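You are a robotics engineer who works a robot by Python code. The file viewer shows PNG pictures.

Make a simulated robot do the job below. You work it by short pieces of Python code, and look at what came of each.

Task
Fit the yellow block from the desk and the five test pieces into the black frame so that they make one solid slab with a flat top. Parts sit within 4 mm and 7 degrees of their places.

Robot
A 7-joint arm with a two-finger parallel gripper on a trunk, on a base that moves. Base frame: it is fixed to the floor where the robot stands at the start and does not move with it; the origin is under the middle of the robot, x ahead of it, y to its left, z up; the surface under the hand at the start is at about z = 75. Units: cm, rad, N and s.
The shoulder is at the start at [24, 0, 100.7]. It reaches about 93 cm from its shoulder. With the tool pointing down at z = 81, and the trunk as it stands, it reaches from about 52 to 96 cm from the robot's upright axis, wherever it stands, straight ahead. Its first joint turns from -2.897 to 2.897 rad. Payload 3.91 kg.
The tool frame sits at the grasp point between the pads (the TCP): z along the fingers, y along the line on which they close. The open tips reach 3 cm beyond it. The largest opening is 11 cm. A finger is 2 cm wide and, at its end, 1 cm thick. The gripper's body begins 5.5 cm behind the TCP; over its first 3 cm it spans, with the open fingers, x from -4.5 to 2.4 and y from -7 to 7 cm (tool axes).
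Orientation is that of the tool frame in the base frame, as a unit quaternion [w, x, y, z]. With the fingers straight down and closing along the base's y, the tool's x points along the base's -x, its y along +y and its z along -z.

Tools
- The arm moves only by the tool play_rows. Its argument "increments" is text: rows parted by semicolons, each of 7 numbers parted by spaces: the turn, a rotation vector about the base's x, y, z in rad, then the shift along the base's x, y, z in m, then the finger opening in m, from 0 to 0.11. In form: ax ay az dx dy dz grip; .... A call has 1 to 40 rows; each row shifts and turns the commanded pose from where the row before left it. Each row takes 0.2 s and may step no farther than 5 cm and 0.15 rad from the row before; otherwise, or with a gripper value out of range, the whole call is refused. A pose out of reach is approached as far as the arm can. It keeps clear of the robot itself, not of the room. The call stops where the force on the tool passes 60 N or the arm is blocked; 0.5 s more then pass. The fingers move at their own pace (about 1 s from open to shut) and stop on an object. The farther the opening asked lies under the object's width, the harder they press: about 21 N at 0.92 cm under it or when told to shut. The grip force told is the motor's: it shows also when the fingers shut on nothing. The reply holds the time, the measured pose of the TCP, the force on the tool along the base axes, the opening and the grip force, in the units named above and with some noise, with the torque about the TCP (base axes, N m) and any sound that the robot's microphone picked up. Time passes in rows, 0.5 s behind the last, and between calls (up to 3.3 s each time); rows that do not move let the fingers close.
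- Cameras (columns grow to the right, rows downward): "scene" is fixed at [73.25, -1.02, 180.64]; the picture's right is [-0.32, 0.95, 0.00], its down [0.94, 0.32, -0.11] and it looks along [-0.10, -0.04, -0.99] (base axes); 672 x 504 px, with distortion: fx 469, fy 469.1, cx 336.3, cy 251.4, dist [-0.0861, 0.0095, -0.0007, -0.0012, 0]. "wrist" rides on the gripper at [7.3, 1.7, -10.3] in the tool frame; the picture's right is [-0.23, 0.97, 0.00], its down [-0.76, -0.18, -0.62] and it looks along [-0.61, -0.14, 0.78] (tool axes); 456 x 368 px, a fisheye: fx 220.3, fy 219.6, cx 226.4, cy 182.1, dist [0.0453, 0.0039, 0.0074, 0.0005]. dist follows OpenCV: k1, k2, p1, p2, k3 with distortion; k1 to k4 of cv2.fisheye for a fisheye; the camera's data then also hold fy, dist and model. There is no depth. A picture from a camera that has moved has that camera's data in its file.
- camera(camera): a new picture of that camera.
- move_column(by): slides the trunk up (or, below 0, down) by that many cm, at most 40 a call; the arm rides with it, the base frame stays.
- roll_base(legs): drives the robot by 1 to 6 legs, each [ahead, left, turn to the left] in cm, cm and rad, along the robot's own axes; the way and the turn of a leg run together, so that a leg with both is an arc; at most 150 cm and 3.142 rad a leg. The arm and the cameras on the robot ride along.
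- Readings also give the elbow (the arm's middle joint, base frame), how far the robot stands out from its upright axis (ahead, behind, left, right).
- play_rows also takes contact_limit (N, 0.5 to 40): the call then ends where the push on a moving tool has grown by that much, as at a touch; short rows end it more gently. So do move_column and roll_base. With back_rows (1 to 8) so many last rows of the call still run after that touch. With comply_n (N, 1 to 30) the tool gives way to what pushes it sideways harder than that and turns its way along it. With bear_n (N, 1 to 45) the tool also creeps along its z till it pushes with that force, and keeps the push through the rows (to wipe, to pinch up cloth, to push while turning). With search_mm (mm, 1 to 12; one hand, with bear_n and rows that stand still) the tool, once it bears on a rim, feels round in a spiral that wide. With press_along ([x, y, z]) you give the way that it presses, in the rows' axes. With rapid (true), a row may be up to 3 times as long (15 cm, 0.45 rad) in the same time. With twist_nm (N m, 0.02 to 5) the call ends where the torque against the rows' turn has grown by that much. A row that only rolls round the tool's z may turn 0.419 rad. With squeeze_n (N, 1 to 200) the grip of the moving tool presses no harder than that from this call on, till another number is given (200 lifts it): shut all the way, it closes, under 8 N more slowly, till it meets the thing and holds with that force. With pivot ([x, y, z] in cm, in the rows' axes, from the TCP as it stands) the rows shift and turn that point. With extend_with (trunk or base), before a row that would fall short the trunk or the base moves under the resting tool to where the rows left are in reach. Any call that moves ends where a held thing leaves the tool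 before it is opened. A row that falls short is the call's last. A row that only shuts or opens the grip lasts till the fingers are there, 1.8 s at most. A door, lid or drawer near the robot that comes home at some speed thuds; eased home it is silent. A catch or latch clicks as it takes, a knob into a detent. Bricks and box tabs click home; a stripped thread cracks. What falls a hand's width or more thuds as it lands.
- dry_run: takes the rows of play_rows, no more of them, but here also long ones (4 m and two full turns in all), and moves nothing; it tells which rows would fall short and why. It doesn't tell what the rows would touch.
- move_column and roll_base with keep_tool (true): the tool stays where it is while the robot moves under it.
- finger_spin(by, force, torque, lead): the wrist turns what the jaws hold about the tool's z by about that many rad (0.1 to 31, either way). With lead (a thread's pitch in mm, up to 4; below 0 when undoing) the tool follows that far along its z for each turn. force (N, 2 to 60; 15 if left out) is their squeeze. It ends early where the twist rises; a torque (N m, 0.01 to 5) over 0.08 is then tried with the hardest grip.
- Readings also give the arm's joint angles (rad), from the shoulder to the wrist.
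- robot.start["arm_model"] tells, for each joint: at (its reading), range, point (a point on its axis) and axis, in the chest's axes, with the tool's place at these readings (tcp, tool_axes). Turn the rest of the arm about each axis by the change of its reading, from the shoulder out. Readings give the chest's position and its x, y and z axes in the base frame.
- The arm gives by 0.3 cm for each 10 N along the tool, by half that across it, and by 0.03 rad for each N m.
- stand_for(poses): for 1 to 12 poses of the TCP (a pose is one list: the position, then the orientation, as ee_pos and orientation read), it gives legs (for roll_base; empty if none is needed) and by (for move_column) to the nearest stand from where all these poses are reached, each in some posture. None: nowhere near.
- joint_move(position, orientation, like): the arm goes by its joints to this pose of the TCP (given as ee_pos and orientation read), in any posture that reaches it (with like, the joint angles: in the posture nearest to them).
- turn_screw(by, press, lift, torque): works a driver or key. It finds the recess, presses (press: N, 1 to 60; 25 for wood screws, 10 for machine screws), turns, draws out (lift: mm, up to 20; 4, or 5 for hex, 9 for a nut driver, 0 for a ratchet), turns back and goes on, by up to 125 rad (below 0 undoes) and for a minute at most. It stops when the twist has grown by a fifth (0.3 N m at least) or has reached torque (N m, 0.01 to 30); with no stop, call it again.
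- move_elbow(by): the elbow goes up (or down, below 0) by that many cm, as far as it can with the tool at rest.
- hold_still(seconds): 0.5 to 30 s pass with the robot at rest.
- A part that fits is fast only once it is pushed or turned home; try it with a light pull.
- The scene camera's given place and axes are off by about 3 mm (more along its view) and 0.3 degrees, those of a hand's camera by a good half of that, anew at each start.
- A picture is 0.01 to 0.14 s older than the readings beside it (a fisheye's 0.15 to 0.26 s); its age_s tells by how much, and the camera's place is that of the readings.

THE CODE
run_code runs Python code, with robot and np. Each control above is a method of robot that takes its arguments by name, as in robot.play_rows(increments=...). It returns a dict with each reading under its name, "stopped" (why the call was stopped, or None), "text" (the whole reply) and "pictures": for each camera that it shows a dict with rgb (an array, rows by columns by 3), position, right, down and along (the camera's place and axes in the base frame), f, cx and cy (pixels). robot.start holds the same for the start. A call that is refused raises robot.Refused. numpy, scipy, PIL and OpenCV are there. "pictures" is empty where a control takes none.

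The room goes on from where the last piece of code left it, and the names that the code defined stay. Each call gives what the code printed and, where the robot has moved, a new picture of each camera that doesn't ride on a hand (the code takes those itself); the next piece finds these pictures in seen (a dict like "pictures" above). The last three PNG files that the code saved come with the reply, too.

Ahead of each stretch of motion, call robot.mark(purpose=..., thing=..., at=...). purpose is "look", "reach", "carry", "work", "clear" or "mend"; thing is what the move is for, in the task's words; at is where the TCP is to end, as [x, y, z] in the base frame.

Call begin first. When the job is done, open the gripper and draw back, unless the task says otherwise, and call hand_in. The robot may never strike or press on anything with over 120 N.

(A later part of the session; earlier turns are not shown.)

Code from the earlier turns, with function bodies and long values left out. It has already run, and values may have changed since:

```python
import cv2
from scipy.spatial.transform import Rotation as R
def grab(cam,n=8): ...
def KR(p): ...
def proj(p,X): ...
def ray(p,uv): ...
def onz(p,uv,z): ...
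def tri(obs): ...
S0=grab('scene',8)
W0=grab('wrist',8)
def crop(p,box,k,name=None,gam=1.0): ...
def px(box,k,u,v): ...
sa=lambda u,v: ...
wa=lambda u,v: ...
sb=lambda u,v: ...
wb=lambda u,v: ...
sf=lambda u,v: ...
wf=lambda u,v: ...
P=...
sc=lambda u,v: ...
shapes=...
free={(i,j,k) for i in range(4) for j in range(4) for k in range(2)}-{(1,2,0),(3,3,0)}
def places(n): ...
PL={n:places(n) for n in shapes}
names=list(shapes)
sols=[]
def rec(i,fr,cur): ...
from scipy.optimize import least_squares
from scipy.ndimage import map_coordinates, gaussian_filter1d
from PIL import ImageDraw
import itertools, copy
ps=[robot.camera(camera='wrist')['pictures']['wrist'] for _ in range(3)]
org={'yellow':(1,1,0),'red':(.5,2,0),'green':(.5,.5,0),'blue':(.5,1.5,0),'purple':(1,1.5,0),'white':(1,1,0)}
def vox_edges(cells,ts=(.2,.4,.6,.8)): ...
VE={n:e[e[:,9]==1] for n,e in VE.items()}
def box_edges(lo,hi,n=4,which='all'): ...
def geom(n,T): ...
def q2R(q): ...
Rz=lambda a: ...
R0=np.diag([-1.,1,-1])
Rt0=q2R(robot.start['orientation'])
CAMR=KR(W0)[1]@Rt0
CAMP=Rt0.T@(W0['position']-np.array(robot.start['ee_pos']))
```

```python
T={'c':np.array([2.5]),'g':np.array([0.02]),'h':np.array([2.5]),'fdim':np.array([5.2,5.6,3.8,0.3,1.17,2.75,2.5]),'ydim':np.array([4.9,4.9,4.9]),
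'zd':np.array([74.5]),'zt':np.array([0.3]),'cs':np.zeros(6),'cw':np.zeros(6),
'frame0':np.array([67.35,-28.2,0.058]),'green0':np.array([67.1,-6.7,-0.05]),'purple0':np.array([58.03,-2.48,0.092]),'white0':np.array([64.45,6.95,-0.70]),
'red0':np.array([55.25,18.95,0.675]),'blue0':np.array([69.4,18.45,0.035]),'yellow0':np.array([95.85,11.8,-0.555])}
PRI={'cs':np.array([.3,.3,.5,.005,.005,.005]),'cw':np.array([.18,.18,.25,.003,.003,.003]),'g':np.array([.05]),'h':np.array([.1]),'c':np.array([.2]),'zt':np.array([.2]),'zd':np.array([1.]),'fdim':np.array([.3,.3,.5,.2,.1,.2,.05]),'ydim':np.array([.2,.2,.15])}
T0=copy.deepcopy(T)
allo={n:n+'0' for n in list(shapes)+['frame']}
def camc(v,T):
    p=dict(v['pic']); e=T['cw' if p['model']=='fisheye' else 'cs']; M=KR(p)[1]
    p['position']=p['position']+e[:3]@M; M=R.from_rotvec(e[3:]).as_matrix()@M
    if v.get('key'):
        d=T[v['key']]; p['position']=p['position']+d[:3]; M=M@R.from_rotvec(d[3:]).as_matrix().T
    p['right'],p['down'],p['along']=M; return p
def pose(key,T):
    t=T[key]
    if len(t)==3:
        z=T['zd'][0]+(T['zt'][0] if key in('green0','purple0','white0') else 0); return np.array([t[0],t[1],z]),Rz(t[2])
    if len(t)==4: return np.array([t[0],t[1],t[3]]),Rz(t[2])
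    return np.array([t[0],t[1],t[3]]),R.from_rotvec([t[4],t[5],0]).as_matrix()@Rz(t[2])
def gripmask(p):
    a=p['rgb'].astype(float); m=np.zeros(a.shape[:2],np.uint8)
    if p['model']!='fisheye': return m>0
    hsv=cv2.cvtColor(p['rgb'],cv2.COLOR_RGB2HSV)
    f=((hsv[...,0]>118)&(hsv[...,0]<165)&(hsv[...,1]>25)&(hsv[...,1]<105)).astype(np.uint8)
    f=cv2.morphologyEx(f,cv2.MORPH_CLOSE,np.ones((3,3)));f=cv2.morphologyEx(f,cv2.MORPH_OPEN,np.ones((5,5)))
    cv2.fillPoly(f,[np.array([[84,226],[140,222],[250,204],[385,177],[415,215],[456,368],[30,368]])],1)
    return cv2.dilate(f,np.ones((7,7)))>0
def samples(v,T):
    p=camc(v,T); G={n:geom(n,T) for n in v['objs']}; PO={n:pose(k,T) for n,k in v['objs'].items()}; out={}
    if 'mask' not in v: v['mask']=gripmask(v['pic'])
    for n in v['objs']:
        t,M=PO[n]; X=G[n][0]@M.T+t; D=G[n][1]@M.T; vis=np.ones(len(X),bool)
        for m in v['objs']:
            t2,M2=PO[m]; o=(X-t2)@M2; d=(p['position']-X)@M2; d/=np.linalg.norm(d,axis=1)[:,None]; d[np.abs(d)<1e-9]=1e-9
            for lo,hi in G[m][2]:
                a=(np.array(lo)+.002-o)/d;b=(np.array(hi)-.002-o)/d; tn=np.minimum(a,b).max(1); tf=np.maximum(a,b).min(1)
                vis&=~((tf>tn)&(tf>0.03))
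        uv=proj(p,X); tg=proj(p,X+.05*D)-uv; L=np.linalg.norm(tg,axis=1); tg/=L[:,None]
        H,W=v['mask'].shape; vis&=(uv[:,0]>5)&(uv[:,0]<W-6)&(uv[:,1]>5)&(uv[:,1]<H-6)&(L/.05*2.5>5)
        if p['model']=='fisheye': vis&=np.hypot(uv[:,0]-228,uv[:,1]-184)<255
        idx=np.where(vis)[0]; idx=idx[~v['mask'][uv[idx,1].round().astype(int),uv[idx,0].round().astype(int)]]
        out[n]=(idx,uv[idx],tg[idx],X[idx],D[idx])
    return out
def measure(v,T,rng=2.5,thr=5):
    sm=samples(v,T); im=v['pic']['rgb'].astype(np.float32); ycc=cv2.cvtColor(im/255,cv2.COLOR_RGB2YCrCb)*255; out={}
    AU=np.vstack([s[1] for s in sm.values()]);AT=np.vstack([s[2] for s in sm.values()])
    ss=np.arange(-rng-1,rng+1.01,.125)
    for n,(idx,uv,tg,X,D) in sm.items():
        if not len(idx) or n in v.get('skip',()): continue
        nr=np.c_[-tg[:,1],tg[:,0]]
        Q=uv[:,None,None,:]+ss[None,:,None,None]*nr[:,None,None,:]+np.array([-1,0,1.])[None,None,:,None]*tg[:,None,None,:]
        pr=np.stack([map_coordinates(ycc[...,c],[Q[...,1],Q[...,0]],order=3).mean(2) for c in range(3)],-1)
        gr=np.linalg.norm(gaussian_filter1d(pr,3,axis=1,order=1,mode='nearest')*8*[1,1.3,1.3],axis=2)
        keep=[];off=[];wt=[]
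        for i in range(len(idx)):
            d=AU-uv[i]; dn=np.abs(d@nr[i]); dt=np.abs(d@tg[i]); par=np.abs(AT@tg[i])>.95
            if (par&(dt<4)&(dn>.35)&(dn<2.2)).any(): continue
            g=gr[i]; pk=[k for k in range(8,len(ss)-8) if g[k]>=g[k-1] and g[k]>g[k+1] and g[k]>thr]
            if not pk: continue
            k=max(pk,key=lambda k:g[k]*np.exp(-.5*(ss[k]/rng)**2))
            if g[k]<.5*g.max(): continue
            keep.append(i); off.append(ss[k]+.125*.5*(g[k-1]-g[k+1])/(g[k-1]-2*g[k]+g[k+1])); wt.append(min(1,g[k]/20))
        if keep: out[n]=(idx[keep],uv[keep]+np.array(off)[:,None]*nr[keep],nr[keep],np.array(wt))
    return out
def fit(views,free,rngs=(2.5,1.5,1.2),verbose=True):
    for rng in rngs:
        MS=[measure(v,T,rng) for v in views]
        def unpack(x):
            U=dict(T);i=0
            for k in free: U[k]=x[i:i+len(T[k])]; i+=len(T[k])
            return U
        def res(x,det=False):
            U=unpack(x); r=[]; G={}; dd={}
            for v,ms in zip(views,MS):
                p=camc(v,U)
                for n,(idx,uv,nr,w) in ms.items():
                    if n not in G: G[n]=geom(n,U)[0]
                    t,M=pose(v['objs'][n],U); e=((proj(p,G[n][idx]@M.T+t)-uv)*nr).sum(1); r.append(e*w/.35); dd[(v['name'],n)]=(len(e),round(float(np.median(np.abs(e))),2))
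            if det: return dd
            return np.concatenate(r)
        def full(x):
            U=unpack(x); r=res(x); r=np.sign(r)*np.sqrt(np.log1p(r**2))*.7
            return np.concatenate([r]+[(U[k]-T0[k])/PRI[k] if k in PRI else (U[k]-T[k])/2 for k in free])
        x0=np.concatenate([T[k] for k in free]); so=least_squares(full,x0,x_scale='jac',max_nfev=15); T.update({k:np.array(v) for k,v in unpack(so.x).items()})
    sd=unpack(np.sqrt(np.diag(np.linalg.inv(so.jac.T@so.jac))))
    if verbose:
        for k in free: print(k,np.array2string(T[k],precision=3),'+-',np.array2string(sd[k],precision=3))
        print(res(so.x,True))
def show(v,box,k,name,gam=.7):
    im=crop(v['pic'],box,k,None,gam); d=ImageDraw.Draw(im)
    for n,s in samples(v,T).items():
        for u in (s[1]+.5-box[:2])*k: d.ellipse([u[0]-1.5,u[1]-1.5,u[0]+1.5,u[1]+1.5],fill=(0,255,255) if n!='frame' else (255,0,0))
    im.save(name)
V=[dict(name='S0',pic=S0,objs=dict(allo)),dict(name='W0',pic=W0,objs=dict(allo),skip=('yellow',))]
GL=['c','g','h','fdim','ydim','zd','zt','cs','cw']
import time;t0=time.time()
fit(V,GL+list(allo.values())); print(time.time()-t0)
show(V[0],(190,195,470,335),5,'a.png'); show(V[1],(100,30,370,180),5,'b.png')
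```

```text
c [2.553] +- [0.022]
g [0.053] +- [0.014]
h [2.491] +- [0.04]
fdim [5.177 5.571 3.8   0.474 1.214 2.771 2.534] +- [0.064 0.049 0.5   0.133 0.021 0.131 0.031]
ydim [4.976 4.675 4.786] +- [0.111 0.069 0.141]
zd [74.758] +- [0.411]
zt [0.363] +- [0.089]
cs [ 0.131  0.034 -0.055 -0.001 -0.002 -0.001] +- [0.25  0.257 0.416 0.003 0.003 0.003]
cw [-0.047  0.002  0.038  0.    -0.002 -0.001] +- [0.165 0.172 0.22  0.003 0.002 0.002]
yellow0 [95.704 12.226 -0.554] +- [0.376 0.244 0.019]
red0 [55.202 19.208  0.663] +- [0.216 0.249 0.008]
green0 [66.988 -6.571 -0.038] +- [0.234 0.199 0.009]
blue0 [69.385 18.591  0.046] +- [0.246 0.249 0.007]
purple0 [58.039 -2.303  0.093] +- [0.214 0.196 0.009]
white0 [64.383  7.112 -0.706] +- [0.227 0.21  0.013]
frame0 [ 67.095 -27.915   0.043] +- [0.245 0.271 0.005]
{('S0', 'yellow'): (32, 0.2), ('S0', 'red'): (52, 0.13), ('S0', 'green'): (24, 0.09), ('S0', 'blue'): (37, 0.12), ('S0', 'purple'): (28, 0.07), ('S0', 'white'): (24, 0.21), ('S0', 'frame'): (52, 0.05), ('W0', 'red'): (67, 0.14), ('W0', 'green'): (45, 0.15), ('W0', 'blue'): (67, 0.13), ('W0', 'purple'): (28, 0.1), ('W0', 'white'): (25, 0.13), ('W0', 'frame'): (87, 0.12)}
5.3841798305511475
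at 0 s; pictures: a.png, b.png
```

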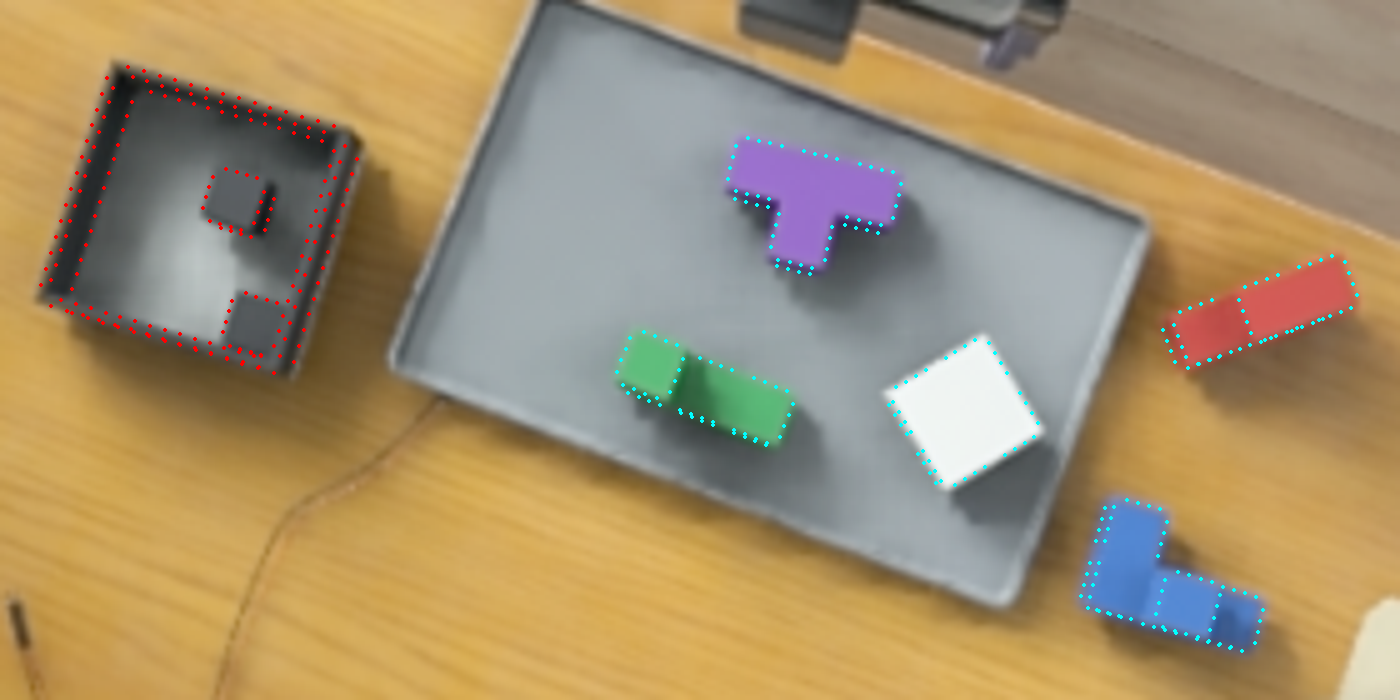

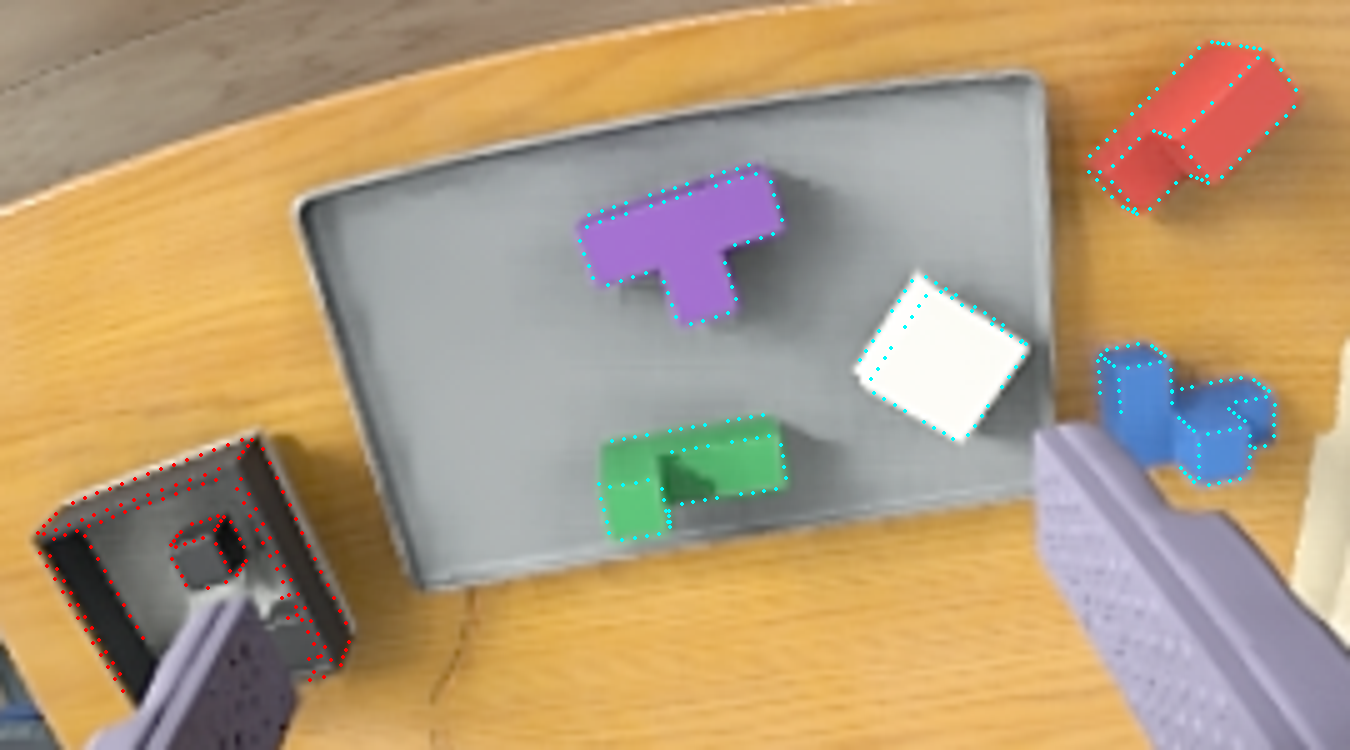

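```python
def quat(psi):
    q=R.from_matrix(Rz(psi)@R0).as_quat(); return [float(q[3]),float(q[0]),float(q[1]),float(q[2])]
def fpt(i,j,key='frame0'):
    t=T[key]; return (Rz(t[2])@np.array([(i-1.5)*2.55,(j-1.5)*2.55,0]))[:2]+t[:2]
PS={'g':(67,-6.57,82,-.038),'gp':(*fpt(0,0),82,.043),'y':(95.7,12.2,81.3,1.017),'y2':(95.7,12.2,81.3,-.554),'yh':(95.7,12.2,88,-.554),'yp':(*fpt(1.5,.5),82,.043),'r':(55.2,19.2,81.5,.663),'rp':(*fpt(3,.5),82,3.185),
'r2':(55.2,19.2,81.5,-.908),'b':(69.4,18.6,81.5,.046),'bp':(*fpt(1,3),82,1.614),'p':(58,-2.3,79.4,1.664),'w':(64.4,7.1,80,.865)}
for k,v in PS.items():
    print(k,np.array(v),robot.stand_for(poses=[[float(x) for x in v[:3]]+quat(v[3])])['text'])
print(robot.stand_for(poses=[[float(x) for x in v[:3]]+quat(v[3]) for k,v in PS.items() if k!='r2'])['text'])
cur=np.array([55.45,-4.02,110.28,0])
def dry(seq):
    c=cur.copy(); rows=[]
    for v in seq:
        d=np.array(v)-c; c=np.array(v,float); rows.append(f"0 0 {d[3]:.4f} {d[0]/100:.4f} {d[1]/100:.4f} {d[2]/100:.4f} 0.05")
    return robot.dry_run(increments=';'.join(rows))
print(dry([PS[k] for k in('g','gp','r','rp','b','bp')]))
print(dry([PS[k] for k in('g','gp','r2','bp')])['text'])
print(dry([PS[k] for k in('g','gp','yh','y2','yp')])['text'])
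```

```text
g [67.   -6.57 82.   -0.04] legs: []
by: 0.0
gp [ 63.44 -31.9   82.     0.04] legs: []
by: 0.0
y [95.7  12.2  81.3   1.02] legs: [[15.0, 0.0, 0.0]]
by: 0.0
y2 [95.7  12.2  81.3  -0.55] legs: [[15.0, 0.0, 0.0]]
by: 0.0
yh [95.7  12.2  88.   -0.55] legs: [[15.0, 7.5, 0.0]]
by: 0.0
yp [ 67.2  -30.46  82.     0.04] legs: []
by: 0.0
r [55.2  19.2  81.5   0.66] legs: []
by: 0.0
rp [ 71.03 -30.3   82.     3.19] legs: []
by: 0.0
r2 [55.2  19.2  81.5  -0.91] legs: []
by: 0.0
b [69.4  18.6  81.5   0.05] legs: []
by: 0.0
bp [ 65.66 -24.15  82.     1.61] legs: []
by: 0.0
p [58.   -2.3  79.4   1.66] legs: []
by: 0.0
w [64.4   7.1  80.    0.86] legs: []
by: 0.0
legs: [[15.0, 7.5, 0.0]]
by: -20.0
{'stopped': None, 'text': 'every row is in reach', 'every row is in reach': '', 'pictures': {}}
would fall short: row 3, 4 (row 3: joint 7 at its end (1 is at the shoulder); short by 8.8 cm and 0.175 rad; another posture of the arm reaches the last pose; with extend_with the robot looks for a place from which the rows are in reach)
would fall short: row 3, 4, 5 (row 3: joint 7 at its end (1 is at the shoulder); short by 12.7 cm and 0.14 rad; another posture of the arm reaches the last pose; with extend_with the robot looks for a place from which the rows are in reach)
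at 0 s; pictures: scene
```

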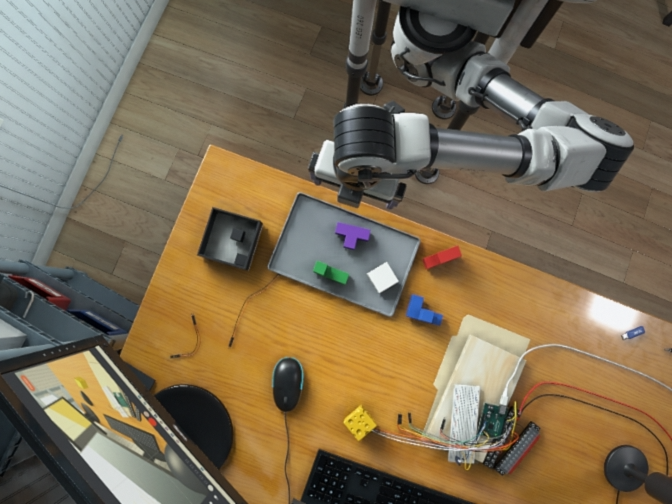

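```python
from scipy.interpolate import CubicSpline, PchipInterpolator
LOG=[]
def yaw_of(r):
    M=q2R(r['orientation'])@R0.T; return np.arctan2(M[1,0],M[0,0])
def wrap(a): return (a+np.pi)%(2*np.pi)-np.pi
def path_rows(wps,grip,step=4.2,astep=.14,blend=3.0,start=None):
    P=np.array([cur if start is None else start]+[np.array(w,float) for w in wps]); sc=np.array([1,1,1,step/astep])
    dense=[P[0]]
    def ln(a,b): d=(b-a)*sc; return max(np.linalg.norm(d[:3]),abs(d[3]))
    for i in range(1,len(P)):
        if i<len(P)-1:
            l1,l2=ln(P[i-1],P[i]),ln(P[i],P[i+1]); a=P[i]+(P[i-1]-P[i])*min(.5,blend/l1); b=P[i]+(P[i+1]-P[i])*min(.5,blend/l2)
            dense+=list(np.linspace(dense[-1],a,30)[1:]); dense+=[(1-t)**2*a+2*t*(1-t)*P[i]+t*t*b for t in np.linspace(0,1,20)[1:]]
        else: dense+=list(np.linspace(dense[-1],P[i],30)[1:])
    dense=np.array(dense); s=np.r_[0,np.cumsum([ln(a,b)+1e-9 for a,b in zip(dense[:-1],dense[1:])])]
    n=1
    while True:
        k=np.arange(n); w=np.minimum(1,np.minimum(k+.7,n-k-.3)/3)
        if w.sum()*step>=s[-1]: break
        n+=1
    u=np.r_[0,np.cumsum(w)]/w.sum()*s[-1]; Q=np.array([np.interp(u,s,dense[:,j]) for j in range(4)]).T
    return [f"0 0 {d[3]:.6f} {d[0]/100:.6f} {d[1]/100:.6f} {d[2]/100:.6f} {grip/100:.4f}" for d in np.diff(Q,axis=0)]
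def rep(r):
    global last; last=r; LOG.append((cur.copy(),r))
    M=q2R(r['orientation']); print('t',r['time_s'],'stop',r['stopped'],'cmd',np.array2string(cur,precision=3),'ee',r['ee_pos'],'yaw %.3f'%yaw_of(r),'tilt',np.array2string(M[:2,2],precision=3),'F',r['contact_force'],'Tq',r['wrist_torque'],'w',r['gripper_width'],'ff',r['finger_force'],[l for l in r['text'].split('\n') if 'sound' in l or 'heard' in l or 'mean' in l])
def play(rows,end,**kw):
    global cur
    r=robot.play_rows(increments=';'.join(rows),**kw)
    if r['stopped']: cur=np.r_[r['ee_pos'],end[3]+wrap(yaw_of(r)-end[3])]
    else: cur=np.array(end,float)
    rep(r); return r
def go(wps,grip,step=4.2,blend=3.,pre=[],post=[],**kw): return play(pre+path_rows(wps,grip,step,blend=blend)+post,wps[-1],**kw)
def still(g,n=1): return [f"0 0 0 0 0 0 {g/100:.4f}"]*n
def campose(p):
    M=KR(p)[1].T@CAMR; return p['position']-M@np.array([7.3,1.7,-10.3]),np.arctan2((M@R0.T)[1,0],(M@R0.T)[0,0]),M[:2,2]
def view(name,objs,**kw):
    p=grab('wrist',4); k='v_'+name; T[k]=np.zeros(6);T0[k]=np.zeros(6);PRI[k]=np.array([.05,.05,.05,.002,.002,.002])
    print(name,'cam tcp',*[np.array2string(np.array(x),precision=3) for x in campose(p)])
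    return dict(name=name,pic=p,objs=dict(objs),key=k,cmd=cur.copy(),r=last,**kw)
robot.mark(purpose='reach',thing='green test piece',at=[67,-6.6,82])
r=robot.roll_base(legs=[[5,0,0]]); print(r['text'])
cur=np.r_[r['ee_pos'],yaw_of(r)]
r=go([[66.99,-6.57,87,-.038]],4.5); print(r['text'])
V.append(view('g1',allo,skip=('yellow',)))
show(V[-1],(0,0,456,260),3,'a.png')
```

```text
time_s: 1.2
ee_pos: [60.36, -4.05, 110.22]
orientation: [0.0, 0.001, 1.0, 0.0]
contact_force: [0.8, 0.5, 0.3]
wrist_torque: [-0.03, -0.04, -0.03]
gripper_width: 10.99
finger_force: 0.0
joint angles: [-1.077, 2.002, 0.918, 2.04, 0.86, 1.88, 1.915]
elbow: [46.37, 26.74, 117.85]
trunk travel left (down, up): [-52.2, 16.1]
robot x, y, heading: [4.57, 0.03, -0.001]
stands out: [60.1, 34.0, 34.0, 34.0]
chest position: [19.08, -0.08, 100.66]
chest axes: [[1.0, 0.0, -0.0004], [0.0, 1.0, 0.0], [0.0004, 0.0, 1.0]]
t 3.3 stop None cmd [66.99  -6.57  87.    -0.038] ee [67.05, -6.57, 86.82] yaw -0.034 tilt [0.    0.002] F [-0.6, 0.4, -1.1] Tq [0.04, 0.01, 0.0] w 4.5 ff 0.1 []
time_s: 3.3
ee_pos: [67.05, -6.57, 86.82]
orientation: [0.0, 0.017, 1.0, 0.001]
contact_force: [-0.6, 0.4, -1.1]
wrist_torque: [0.04, 0.01, 0.0]
gripper_width: 4.5
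finger_force: 0.1
joint angles: [-0.942, 1.742, 1.464, 2.19, 1.37, 1.559, 1.918]
elbow: [52.37, 26.47, 107.58]
joints allow a turn about the tool's z of: [1.047, -5.061]
trunk travel left (down, up): [-52.2, 16.1]
robot x, y, heading: [4.6, 0.03, -0.001]
stands out: [66.6, 34.0, 34.0, 34.0]
chest position: [19.08, -0.08, 100.68]
chest axes: [[1.0, 0.0, 0.0], [0.0, 1.0, 0.0], [0.0, 0.0, 1.0]]
g1 cam tcp [67.168 -6.631 86.962] -0.036 [ 0.001 -0.001]
at 3 s; pictures: scene, a.png
```

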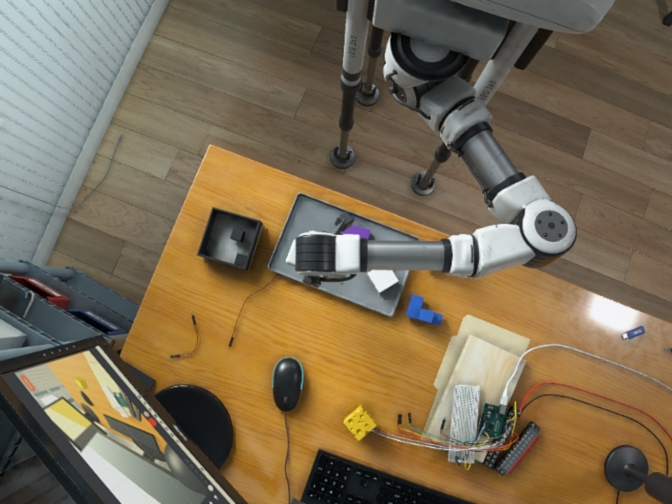

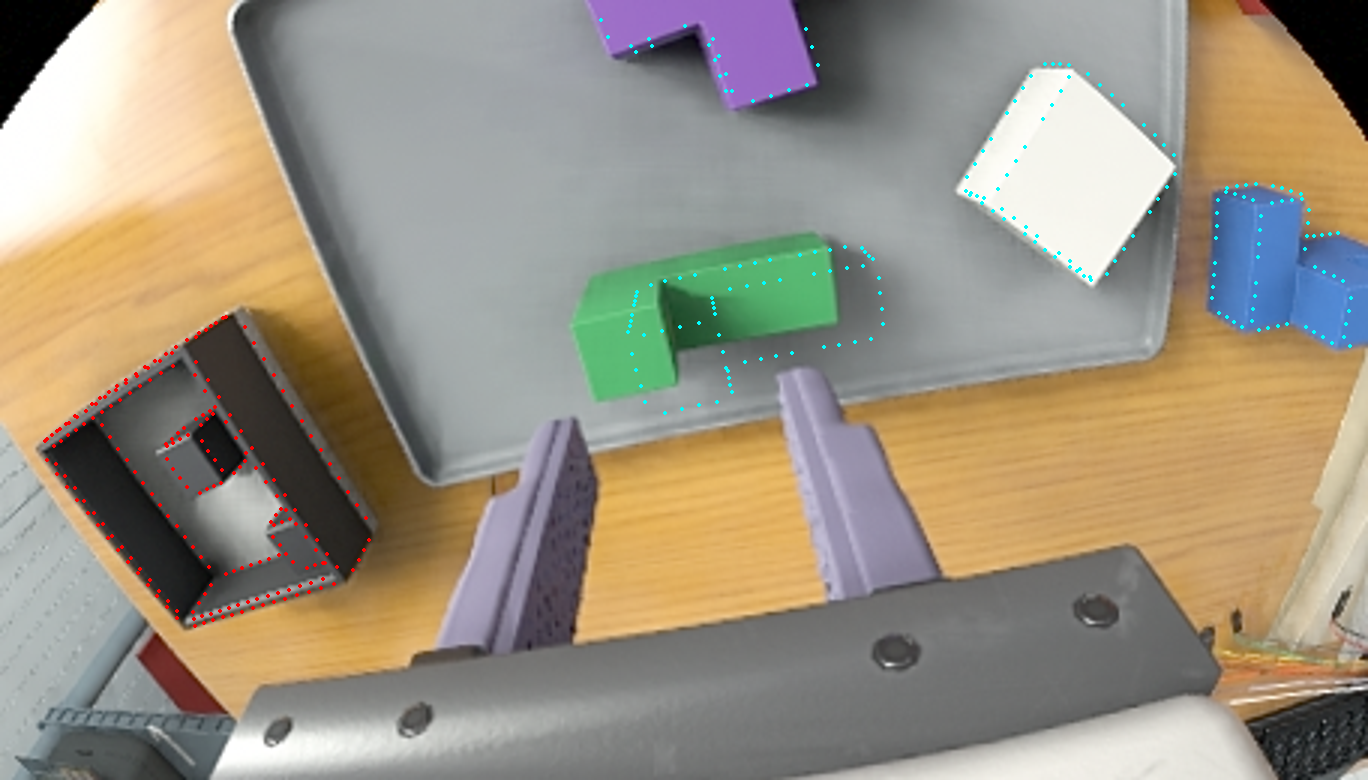

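```python
v=V[-1]; p=camc(v,T)
c=onz(p,[px((0,0),3,*u) for u in[(572,325),(661,309),(677,386),(597,401)]],80.1); print(c,c.mean(0))
T['green1']=np.array([*c.mean(0)[:2],-.038]); 
def pose(key,T):
    t=T[key]
    if len(t)==3:
        z=T['zd'][0]+(T['zt'][0] if key[:3] in('gre','pur','whi') else 0); return np.array([t[0],t[1],z]),Rz(t[2])
    if len(t)==4: return np.array([t[0],t[1],t[3]]),Rz(t[2])
    return np.array([t[0],t[1],t[3]]),R.from_rotvec([t[4],t[5],0]).as_matrix()@Rz(t[2])
allo['green']='green1'; v['objs']=dict(allo)
T['v_W0']=np.zeros(6);T0['v_W0']=np.zeros(6);PRI['v_W0']=np.array([.07,.07,.07,.002,.002,.002]);V[1]['key']='v_W0'
def allfree(VV):
    f=list(GL)
    for v in VV:
        for k in [k for n,k in v['objs'].items() if n not in v.get('skip',())]+[v.get('key')]:
            if k and k not in f: f.append(k)
    return f
fit(V,allfree(V),rngs=(3,2,1.2))
show(V[-1],(0,0,456,260),3,'a.png')
p2=robot.camera(camera='wrist')['pictures']['wrist']; crop(p2,(0,0,456,260),3,'b.png'); show(V[-1],(0,90,140,220),8,'c.png',.5)
```

```text
[[64.92 -9.06 80.1 ]
 [65.15 -6.63 80.1 ]
 [67.46 -6.82 80.1 ]
 [67.3  -9.15 80.1 ]] [66.21 -7.92 80.1 ]
c [2.557] +- [0.012]
g [0.06] +- [0.009]
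h [2.51] +- [0.022]
fdim [5.209 5.557 3.749 0.469 1.207 2.952 2.558] +- [0.024 0.025 0.096 0.106 0.017 0.099 0.02 ]
ydim [4.978 4.678 4.787] +- [0.109 0.062 0.141]
zd [74.701] +- [0.243]
zt [0.335] +- [0.056]
cs [ 0.101  0.051 -0.085 -0.001 -0.002 -0.002] +- [0.248 0.254 0.289 0.003 0.003 0.003]
cw [-0.046 -0.013  0.017 -0.    -0.002 -0.002] +- [0.164 0.168 0.219 0.002 0.002 0.002]
yellow0 [95.782 12.15  -0.555] +- [0.248 0.21  0.019]
red0 [55.255 19.189  0.663] +- [0.205 0.198 0.008]
green0 [67.016 -6.631 -0.04 ] +- [0.199 0.179 0.009]
blue0 [69.45  18.553  0.043] +- [0.208 0.198 0.005]
purple0 [58.069 -2.343  0.09 ] +- [0.195 0.177 0.007]
white0 [64.454  7.072 -0.71 ] +- [0.199 0.184 0.007]
frame0 [ 67.056 -27.972   0.043] +- [0.208 0.201 0.004]
v_W0 [ 0.012 -0.045 -0.005 -0.001 -0.001 -0.001] +- [0.062 0.059 0.063 0.001 0.002 0.001]
green1 [66.151 -7.867 -0.039] +- [0.198 0.177 0.006]
v_g1 [-0.006  0.02   0.001  0.002  0.     0.001] +- [0.047 0.046 0.048 0.001 0.002 0.001]
{('S0', 'yellow'): (32, 0.2), ('S0', 'red'): (52, 0.12), ('S0', 'green'): (24, 0.1), ('S0', 'blue'): (38, 0.14), ('S0', 'purple'): (28, 0.09), ('S0', 'white'): (24, 0.21), ('S0', 'frame'): (51, 0.05), ('W0', 'red'): (67, 0.16), ('W0', 'green'): (45, 0.14), ('W0', 'blue'): (67, 0.12), ('W0', 'purple'): (28, 0.09), ('W0', 'white'): (25, 0.13), ('W0', 'frame'): (87, 0.14), ('g1', 'green'): (63, 0.18), ('g1', 'blue'): (60, 0.16), ('g1', 'purple'): (12, 0.09), ('g1', 'white'): (36, 0.07), ('g1', 'frame'): (116, 0.11)}
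at 3 s; pictures: a.png, b.png, c.png
```

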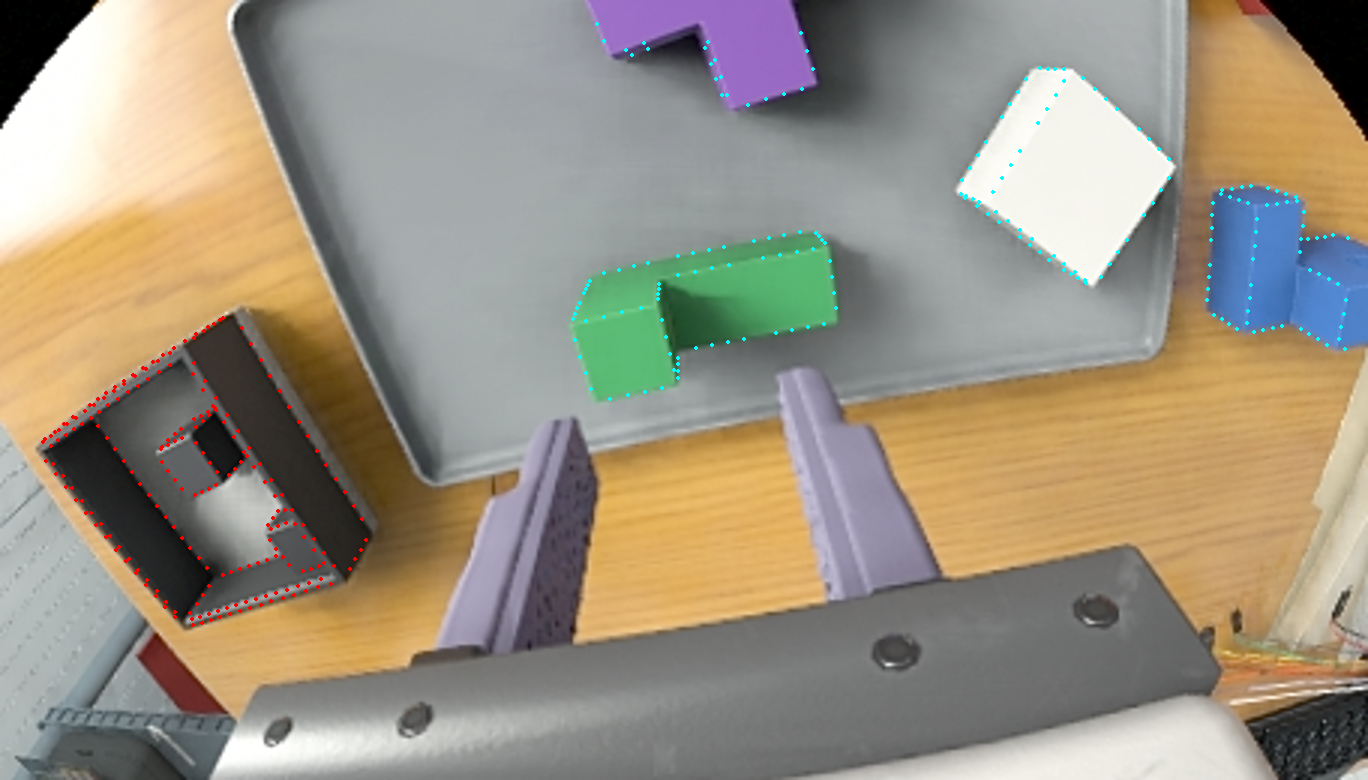

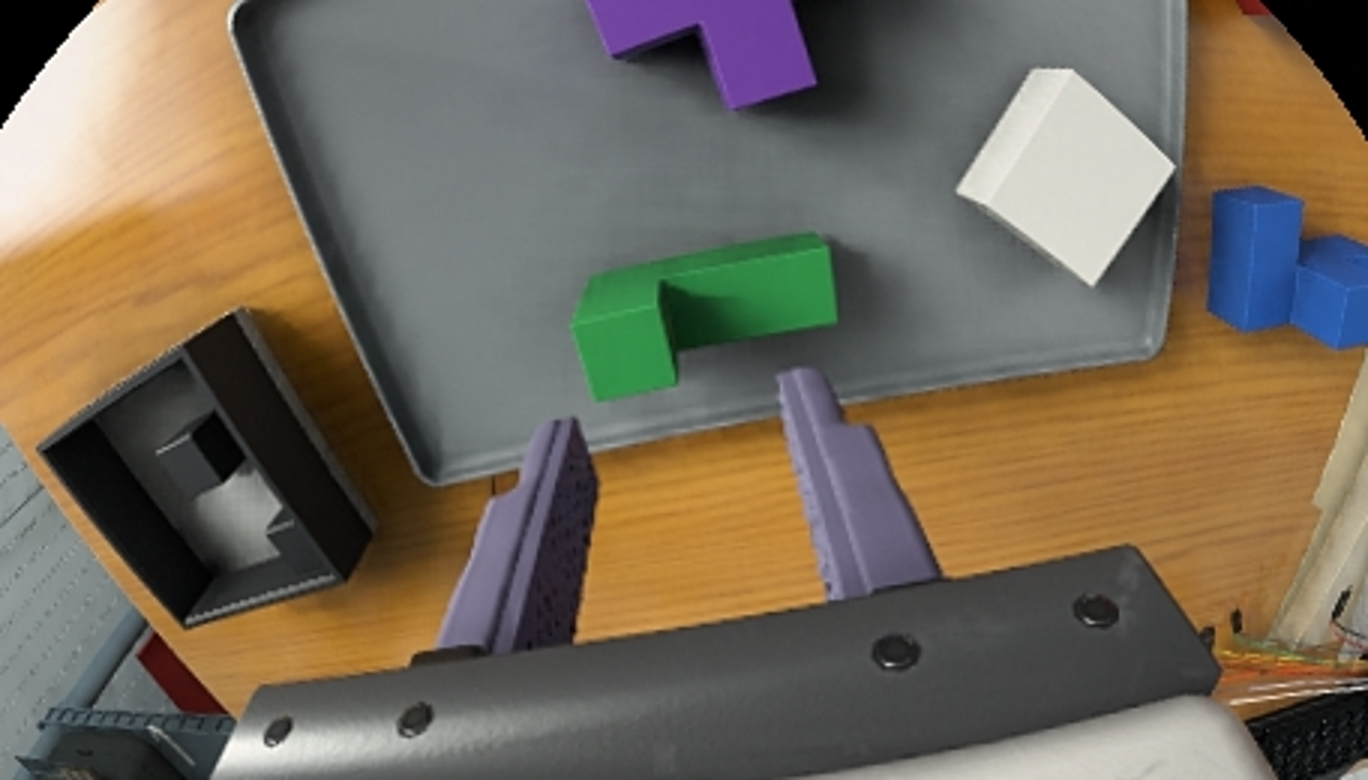

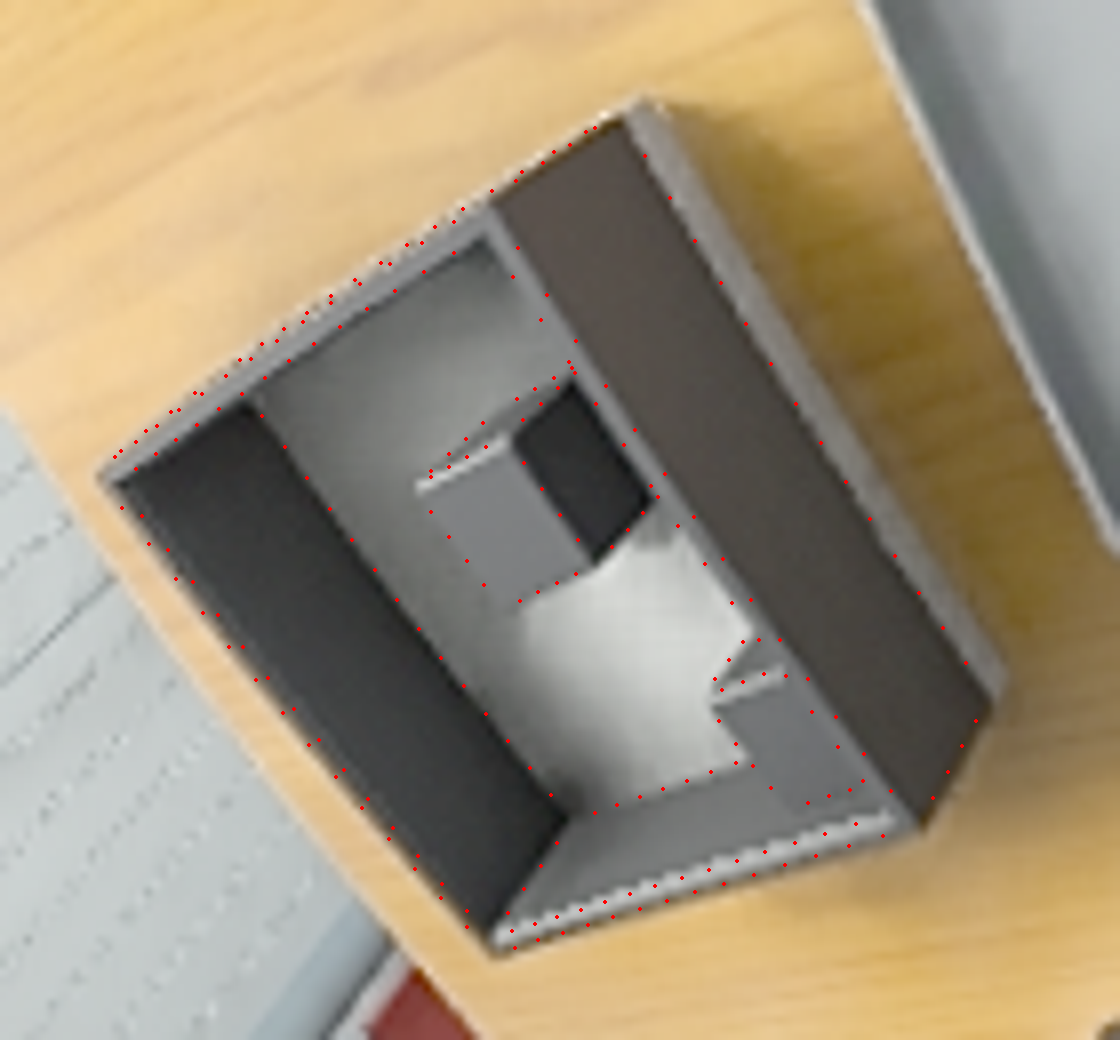

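```python
g=T['green1']
robot.mark(purpose='reach',thing='green test piece',at=[g[0],g[1],81.85])
r=go([[g[0]-.05,g[1],84.5,g[2]],[g[0]-.05,g[1],81.85,g[2]]],4.5,step=2.5,blend=1.2,post=still(1.2))
v=view('g2',allo,skip=('yellow',)); show(v,(0,0,456,260),3,'a.png')
```

```text
t 5.3 stop None cmd [66.101 -7.867 81.85  -0.039] ee [66.09, -7.91, 81.92] yaw -0.038 tilt [0.002 0.002] F [1.1, 0.1, -0.1] Tq [0.0, 0.01, 0.0] w 1.2 ff 0.0 []
g2 cam tcp [66.189 -7.985 82.027] -0.041 [0.002 0.   ]
at 5 s; pictures: scene, a.png
```

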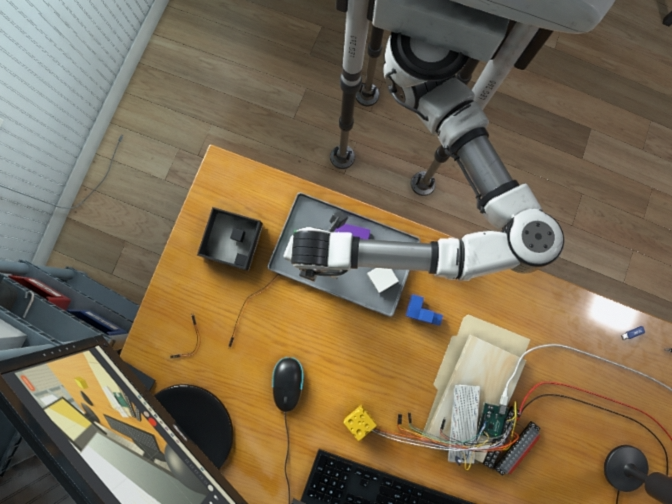

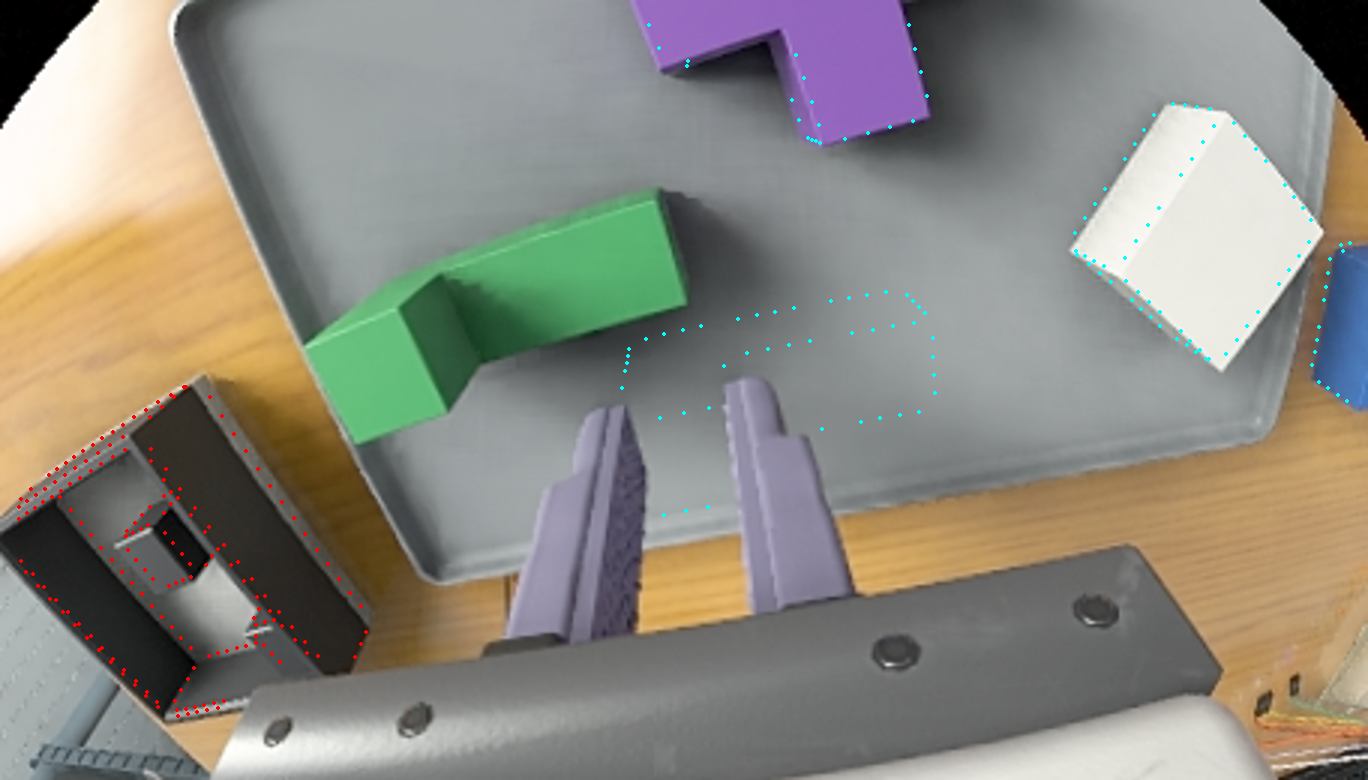

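```python
p=camc(v,T)
c=onz(p,[px((0,0),3,*u) for u in[(305,347),(399,309),(446,412),(358,444)]],80.06); print(c,c.mean(0))
T['green2']=np.array([*c.mean(0)[:2],-.038]); allo['green']='green2'; v['objs']=dict(allo); vg2=v
fit([v],['green2','v_g2'],rngs=(3,2,1.2))
g=T['green2']
robot.mark(purpose='mend',thing='green test piece',at=[g[0],g[1],81.85])
r=go([[cur[0],cur[1],85.3,cur[3]],[g[0],g[1],85.3,g[2]]],4.5,step=3,blend=1.7,post=still(4.5))
T['green3']=T['green2'].copy(); allo['green']='green3'
v=view('g3',allo,skip=('yellow',)); show(v,(0,0,456,260),3,'a.png')
fit([v],['green3','v_g3'],rngs=(3,2,1.2))
```

```text
[[ 61.01 -14.76  80.06]
 [ 61.04 -12.33  80.06]
 [ 63.46 -12.39  80.06]
 [ 63.52 -14.78  80.06]] [ 62.26 -13.56  80.06]
green2 [ 62.181 -13.336   0.008] +- [0.012 0.018 0.003]
v_g2 [ 0.001  0.063 -0.279  0.001  0.002  0.   ] +- [0.022 0.023 0.013 0.001 0.001 0.   ]
{('g2', 'green'): (63, 0.26), ('g2', 'blue'): (14, 0.52), ('g2', 'purple'): (17, 0.46), ('g2', 'white'): (49, 0.19), ('g2', 'frame'): (121, 0.13)}
t 7.0 stop None cmd [ 62.181 -13.336  85.3     0.008] ee [62.17, -13.39, 85.34] yaw 0.012 tilt [-0.004  0.002] F [0.2, 0.5, 0.1] Tq [-0.03, -0.04, 0.0] w 4.5 ff 0.0 []
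g3 cam tcp [ 62.258 -13.486  85.503] 0.008 [-0.002 -0.001]
green3 [ 62.216 -13.294   0.014] +- [0.018 0.016 0.005]
v_g3 [ 0.071  0.077 -0.182  0.003  0.002 -0.002] +- [0.025 0.025 0.017 0.001 0.001 0.001]
{('g3', 'green'): (61, 0.24), ('g3', 'blue'): (15, 0.16), ('g3', 'purple'): (46, 0.32), ('g3', 'white'): (44, 0.76), ('g3', 'frame'): (131, 0.21)}
at 7 s; pictures: scene, a.png
```

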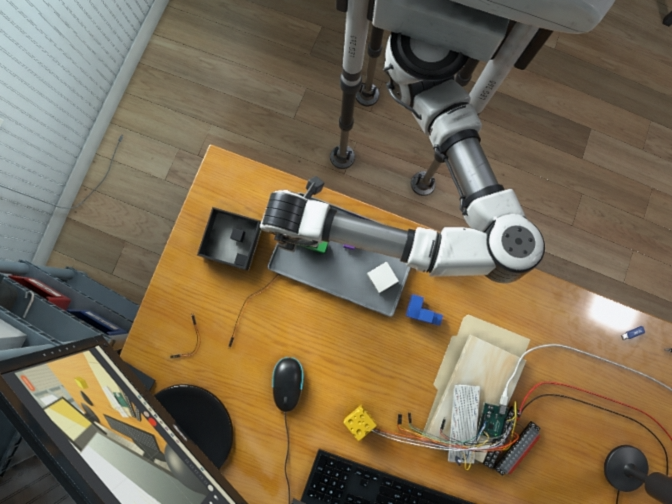

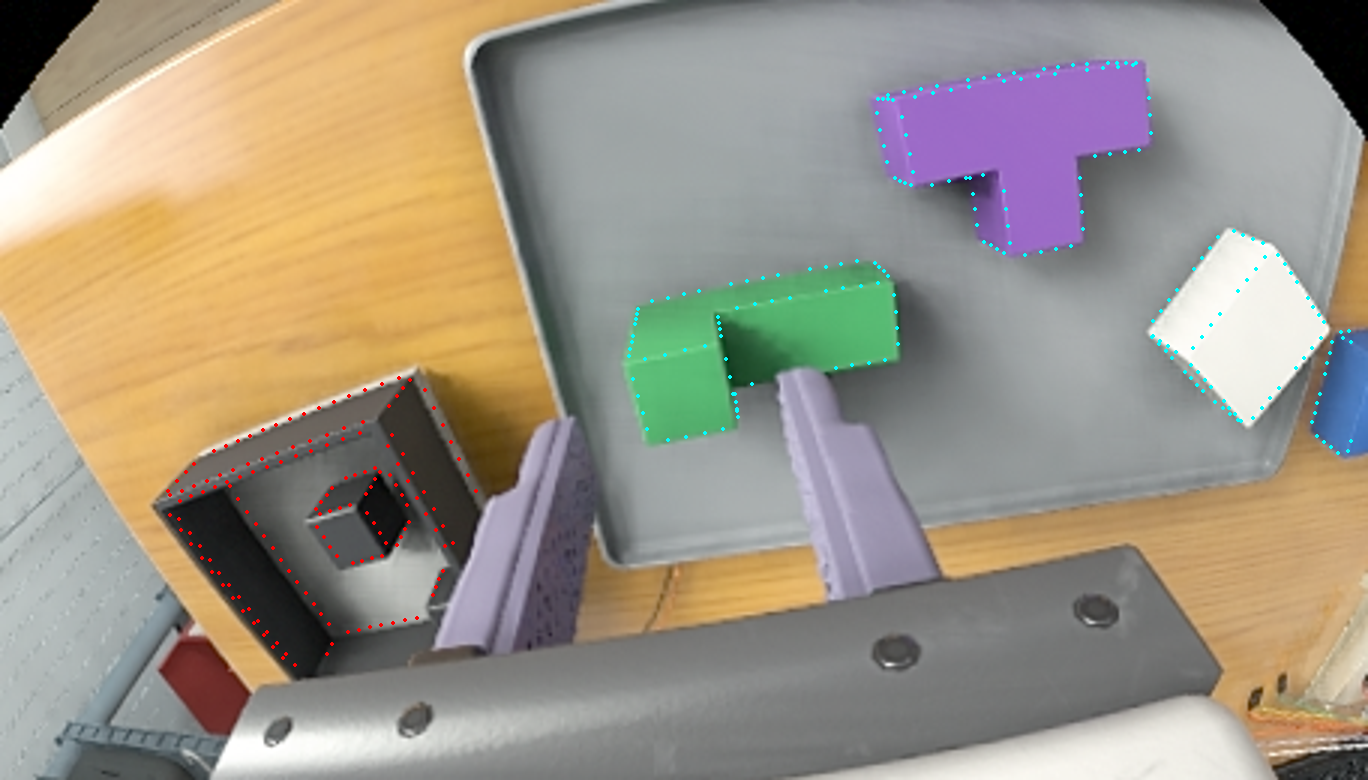

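```python
V+= [vg2,v]; PRI['v_g1']=np.array([.1,.1,.4,.003,.003,.003])
fit(V,allfree(V),rngs=(2,1.5,1.2))
show(v,(0,0,456,260),3,'a.png')
# finger model check
def fingers(v,w,name,box=(150,100,320,230),k=7):
    p=v['pic']; M=KR(p)[1].T@CAMR; t=p['position']-M@np.array([7.2,1.62,-10.43]); pc=camc(dict(pic=p),T)
    im=crop(p,box,k); d=ImageDraw.Draw(im)
    for s in(-1,1):
        P=np.array([[x,s*w/2,z] for x in(-1,1) for z in np.arange(-3,3.1,.5)]+[[x,s*w/2,3] for x in np.arange(-1,1,.25)])
        for u in (proj(pc,P@M.T+t)+.5-box[:2])*k: d.ellipse([u[0]-2,u[1]-2,u[0]+2,u[1]+2],fill=(255,0,0))
    im.save(name)
fingers(v,4.5,'b.png')
```

```text
c [2.548] +- [0.009]
g [0.065] +- [0.005]
h [2.487] +- [0.016]
fdim [5.22  5.558 3.866 0.548 1.208 3.027 2.54 ] +- [0.019 0.019 0.072 0.079 0.009 0.074 0.013]
ydim [4.962 4.659 4.787] +- [0.106 0.061 0.141]
zd [75.01] +- [0.224]
zt [0.428] +- [0.043]
cs [ 0.065  0.027  0.108 -0.002 -0.001 -0.002] +- [0.246 0.253 0.272 0.003 0.003 0.003]
cw [-0.044  0.008  0.011  0.001 -0.001 -0.002] +- [0.162 0.167 0.217 0.002 0.002 0.002]
yellow0 [95.592 11.913 -0.557] +- [0.232 0.198 0.019]
red0 [55.281 18.918  0.663] +- [0.199 0.186 0.007]
green0 [66.968 -6.763 -0.04 ] +- [0.19  0.169 0.009]
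blue0 [69.405 18.286  0.044] +- [0.201 0.186 0.005]
purple0 [58.045 -2.542  0.091] +- [0.187 0.168 0.005]
white0 [64.429  6.879 -0.708] +- [0.191 0.174 0.005]
frame0 [ 67.048 -27.991   0.039] +- [0.196 0.183 0.003]
v_W0 [ 0.006 -0.083  0.036 -0.002 -0.001 -0.001] +- [0.059 0.057 0.062 0.001 0.001 0.001]
green1 [66.104 -7.97  -0.039] +- [0.189 0.169 0.005]
v_g1 [-0.027 -0.05   0.225  0.002  0.001  0.002] +- [0.052 0.046 0.039 0.001 0.002 0.001]
green2 [ 62.172 -13.376   0.008] +- [0.187 0.169 0.004]
v_g2 [-0.026  0.02  -0.03  -0.     0.001  0.   ] +- [0.037 0.036 0.038 0.001 0.002 0.001]
green3 [ 62.183 -13.389   0.013] +- [0.188 0.168 0.006]
v_g3 [ 0.03   0.033  0.007  0.002 -0.    -0.001] +- [0.037 0.037 0.035 0.001 0.002 0.001]
{('S0', 'yellow'): (32, 0.18), ('S0', 'red'): (52, 0.13), ('S0', 'green'): (24, 0.08), ('S0', 'blue'): (37, 0.13), ('S0', 'purple'): (28, 0.19), ('S0', 'white'): (24, 0.14), ('S0', 'frame'): (52, 0.13), ('W0', 'red'): (67, 0.13), ('W0', 'green'): (45, 0.15), ('W0', 'blue'): (67, 0.13), ('W0', 'purple'): (28, 0.23), ('W0', 'white'): (25, 0.07), ('W0', 'frame'): (87, 0.15), ('g1', 'green'): (63, 0.16), ('g1', 'blue'): (60, 0.2), ('g1', 'purple'): (11, 0.45), ('g1', 'white'): (36, 0.22), ('g1', 'frame'): (107, 0.18), ('g2', 'green'): (64, 0.23), ('g2', 'blue'): (14, 0.13), ('g2', 'purple'): (21, 0.13), ('g2', 'white'): (49, 0.12), ('g2', 'frame'): (120, 0.13), ('g3', 'green'): (61, 0.26), ('g3', 'blue'): (16, 0.17), ('g3', 'purple'): (46, 0.26), ('g3', 'white'): (44, 0.14), ('g3', 'frame'): (132, 0.17)}
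at 7 s; pictures: a.png, b.png
```

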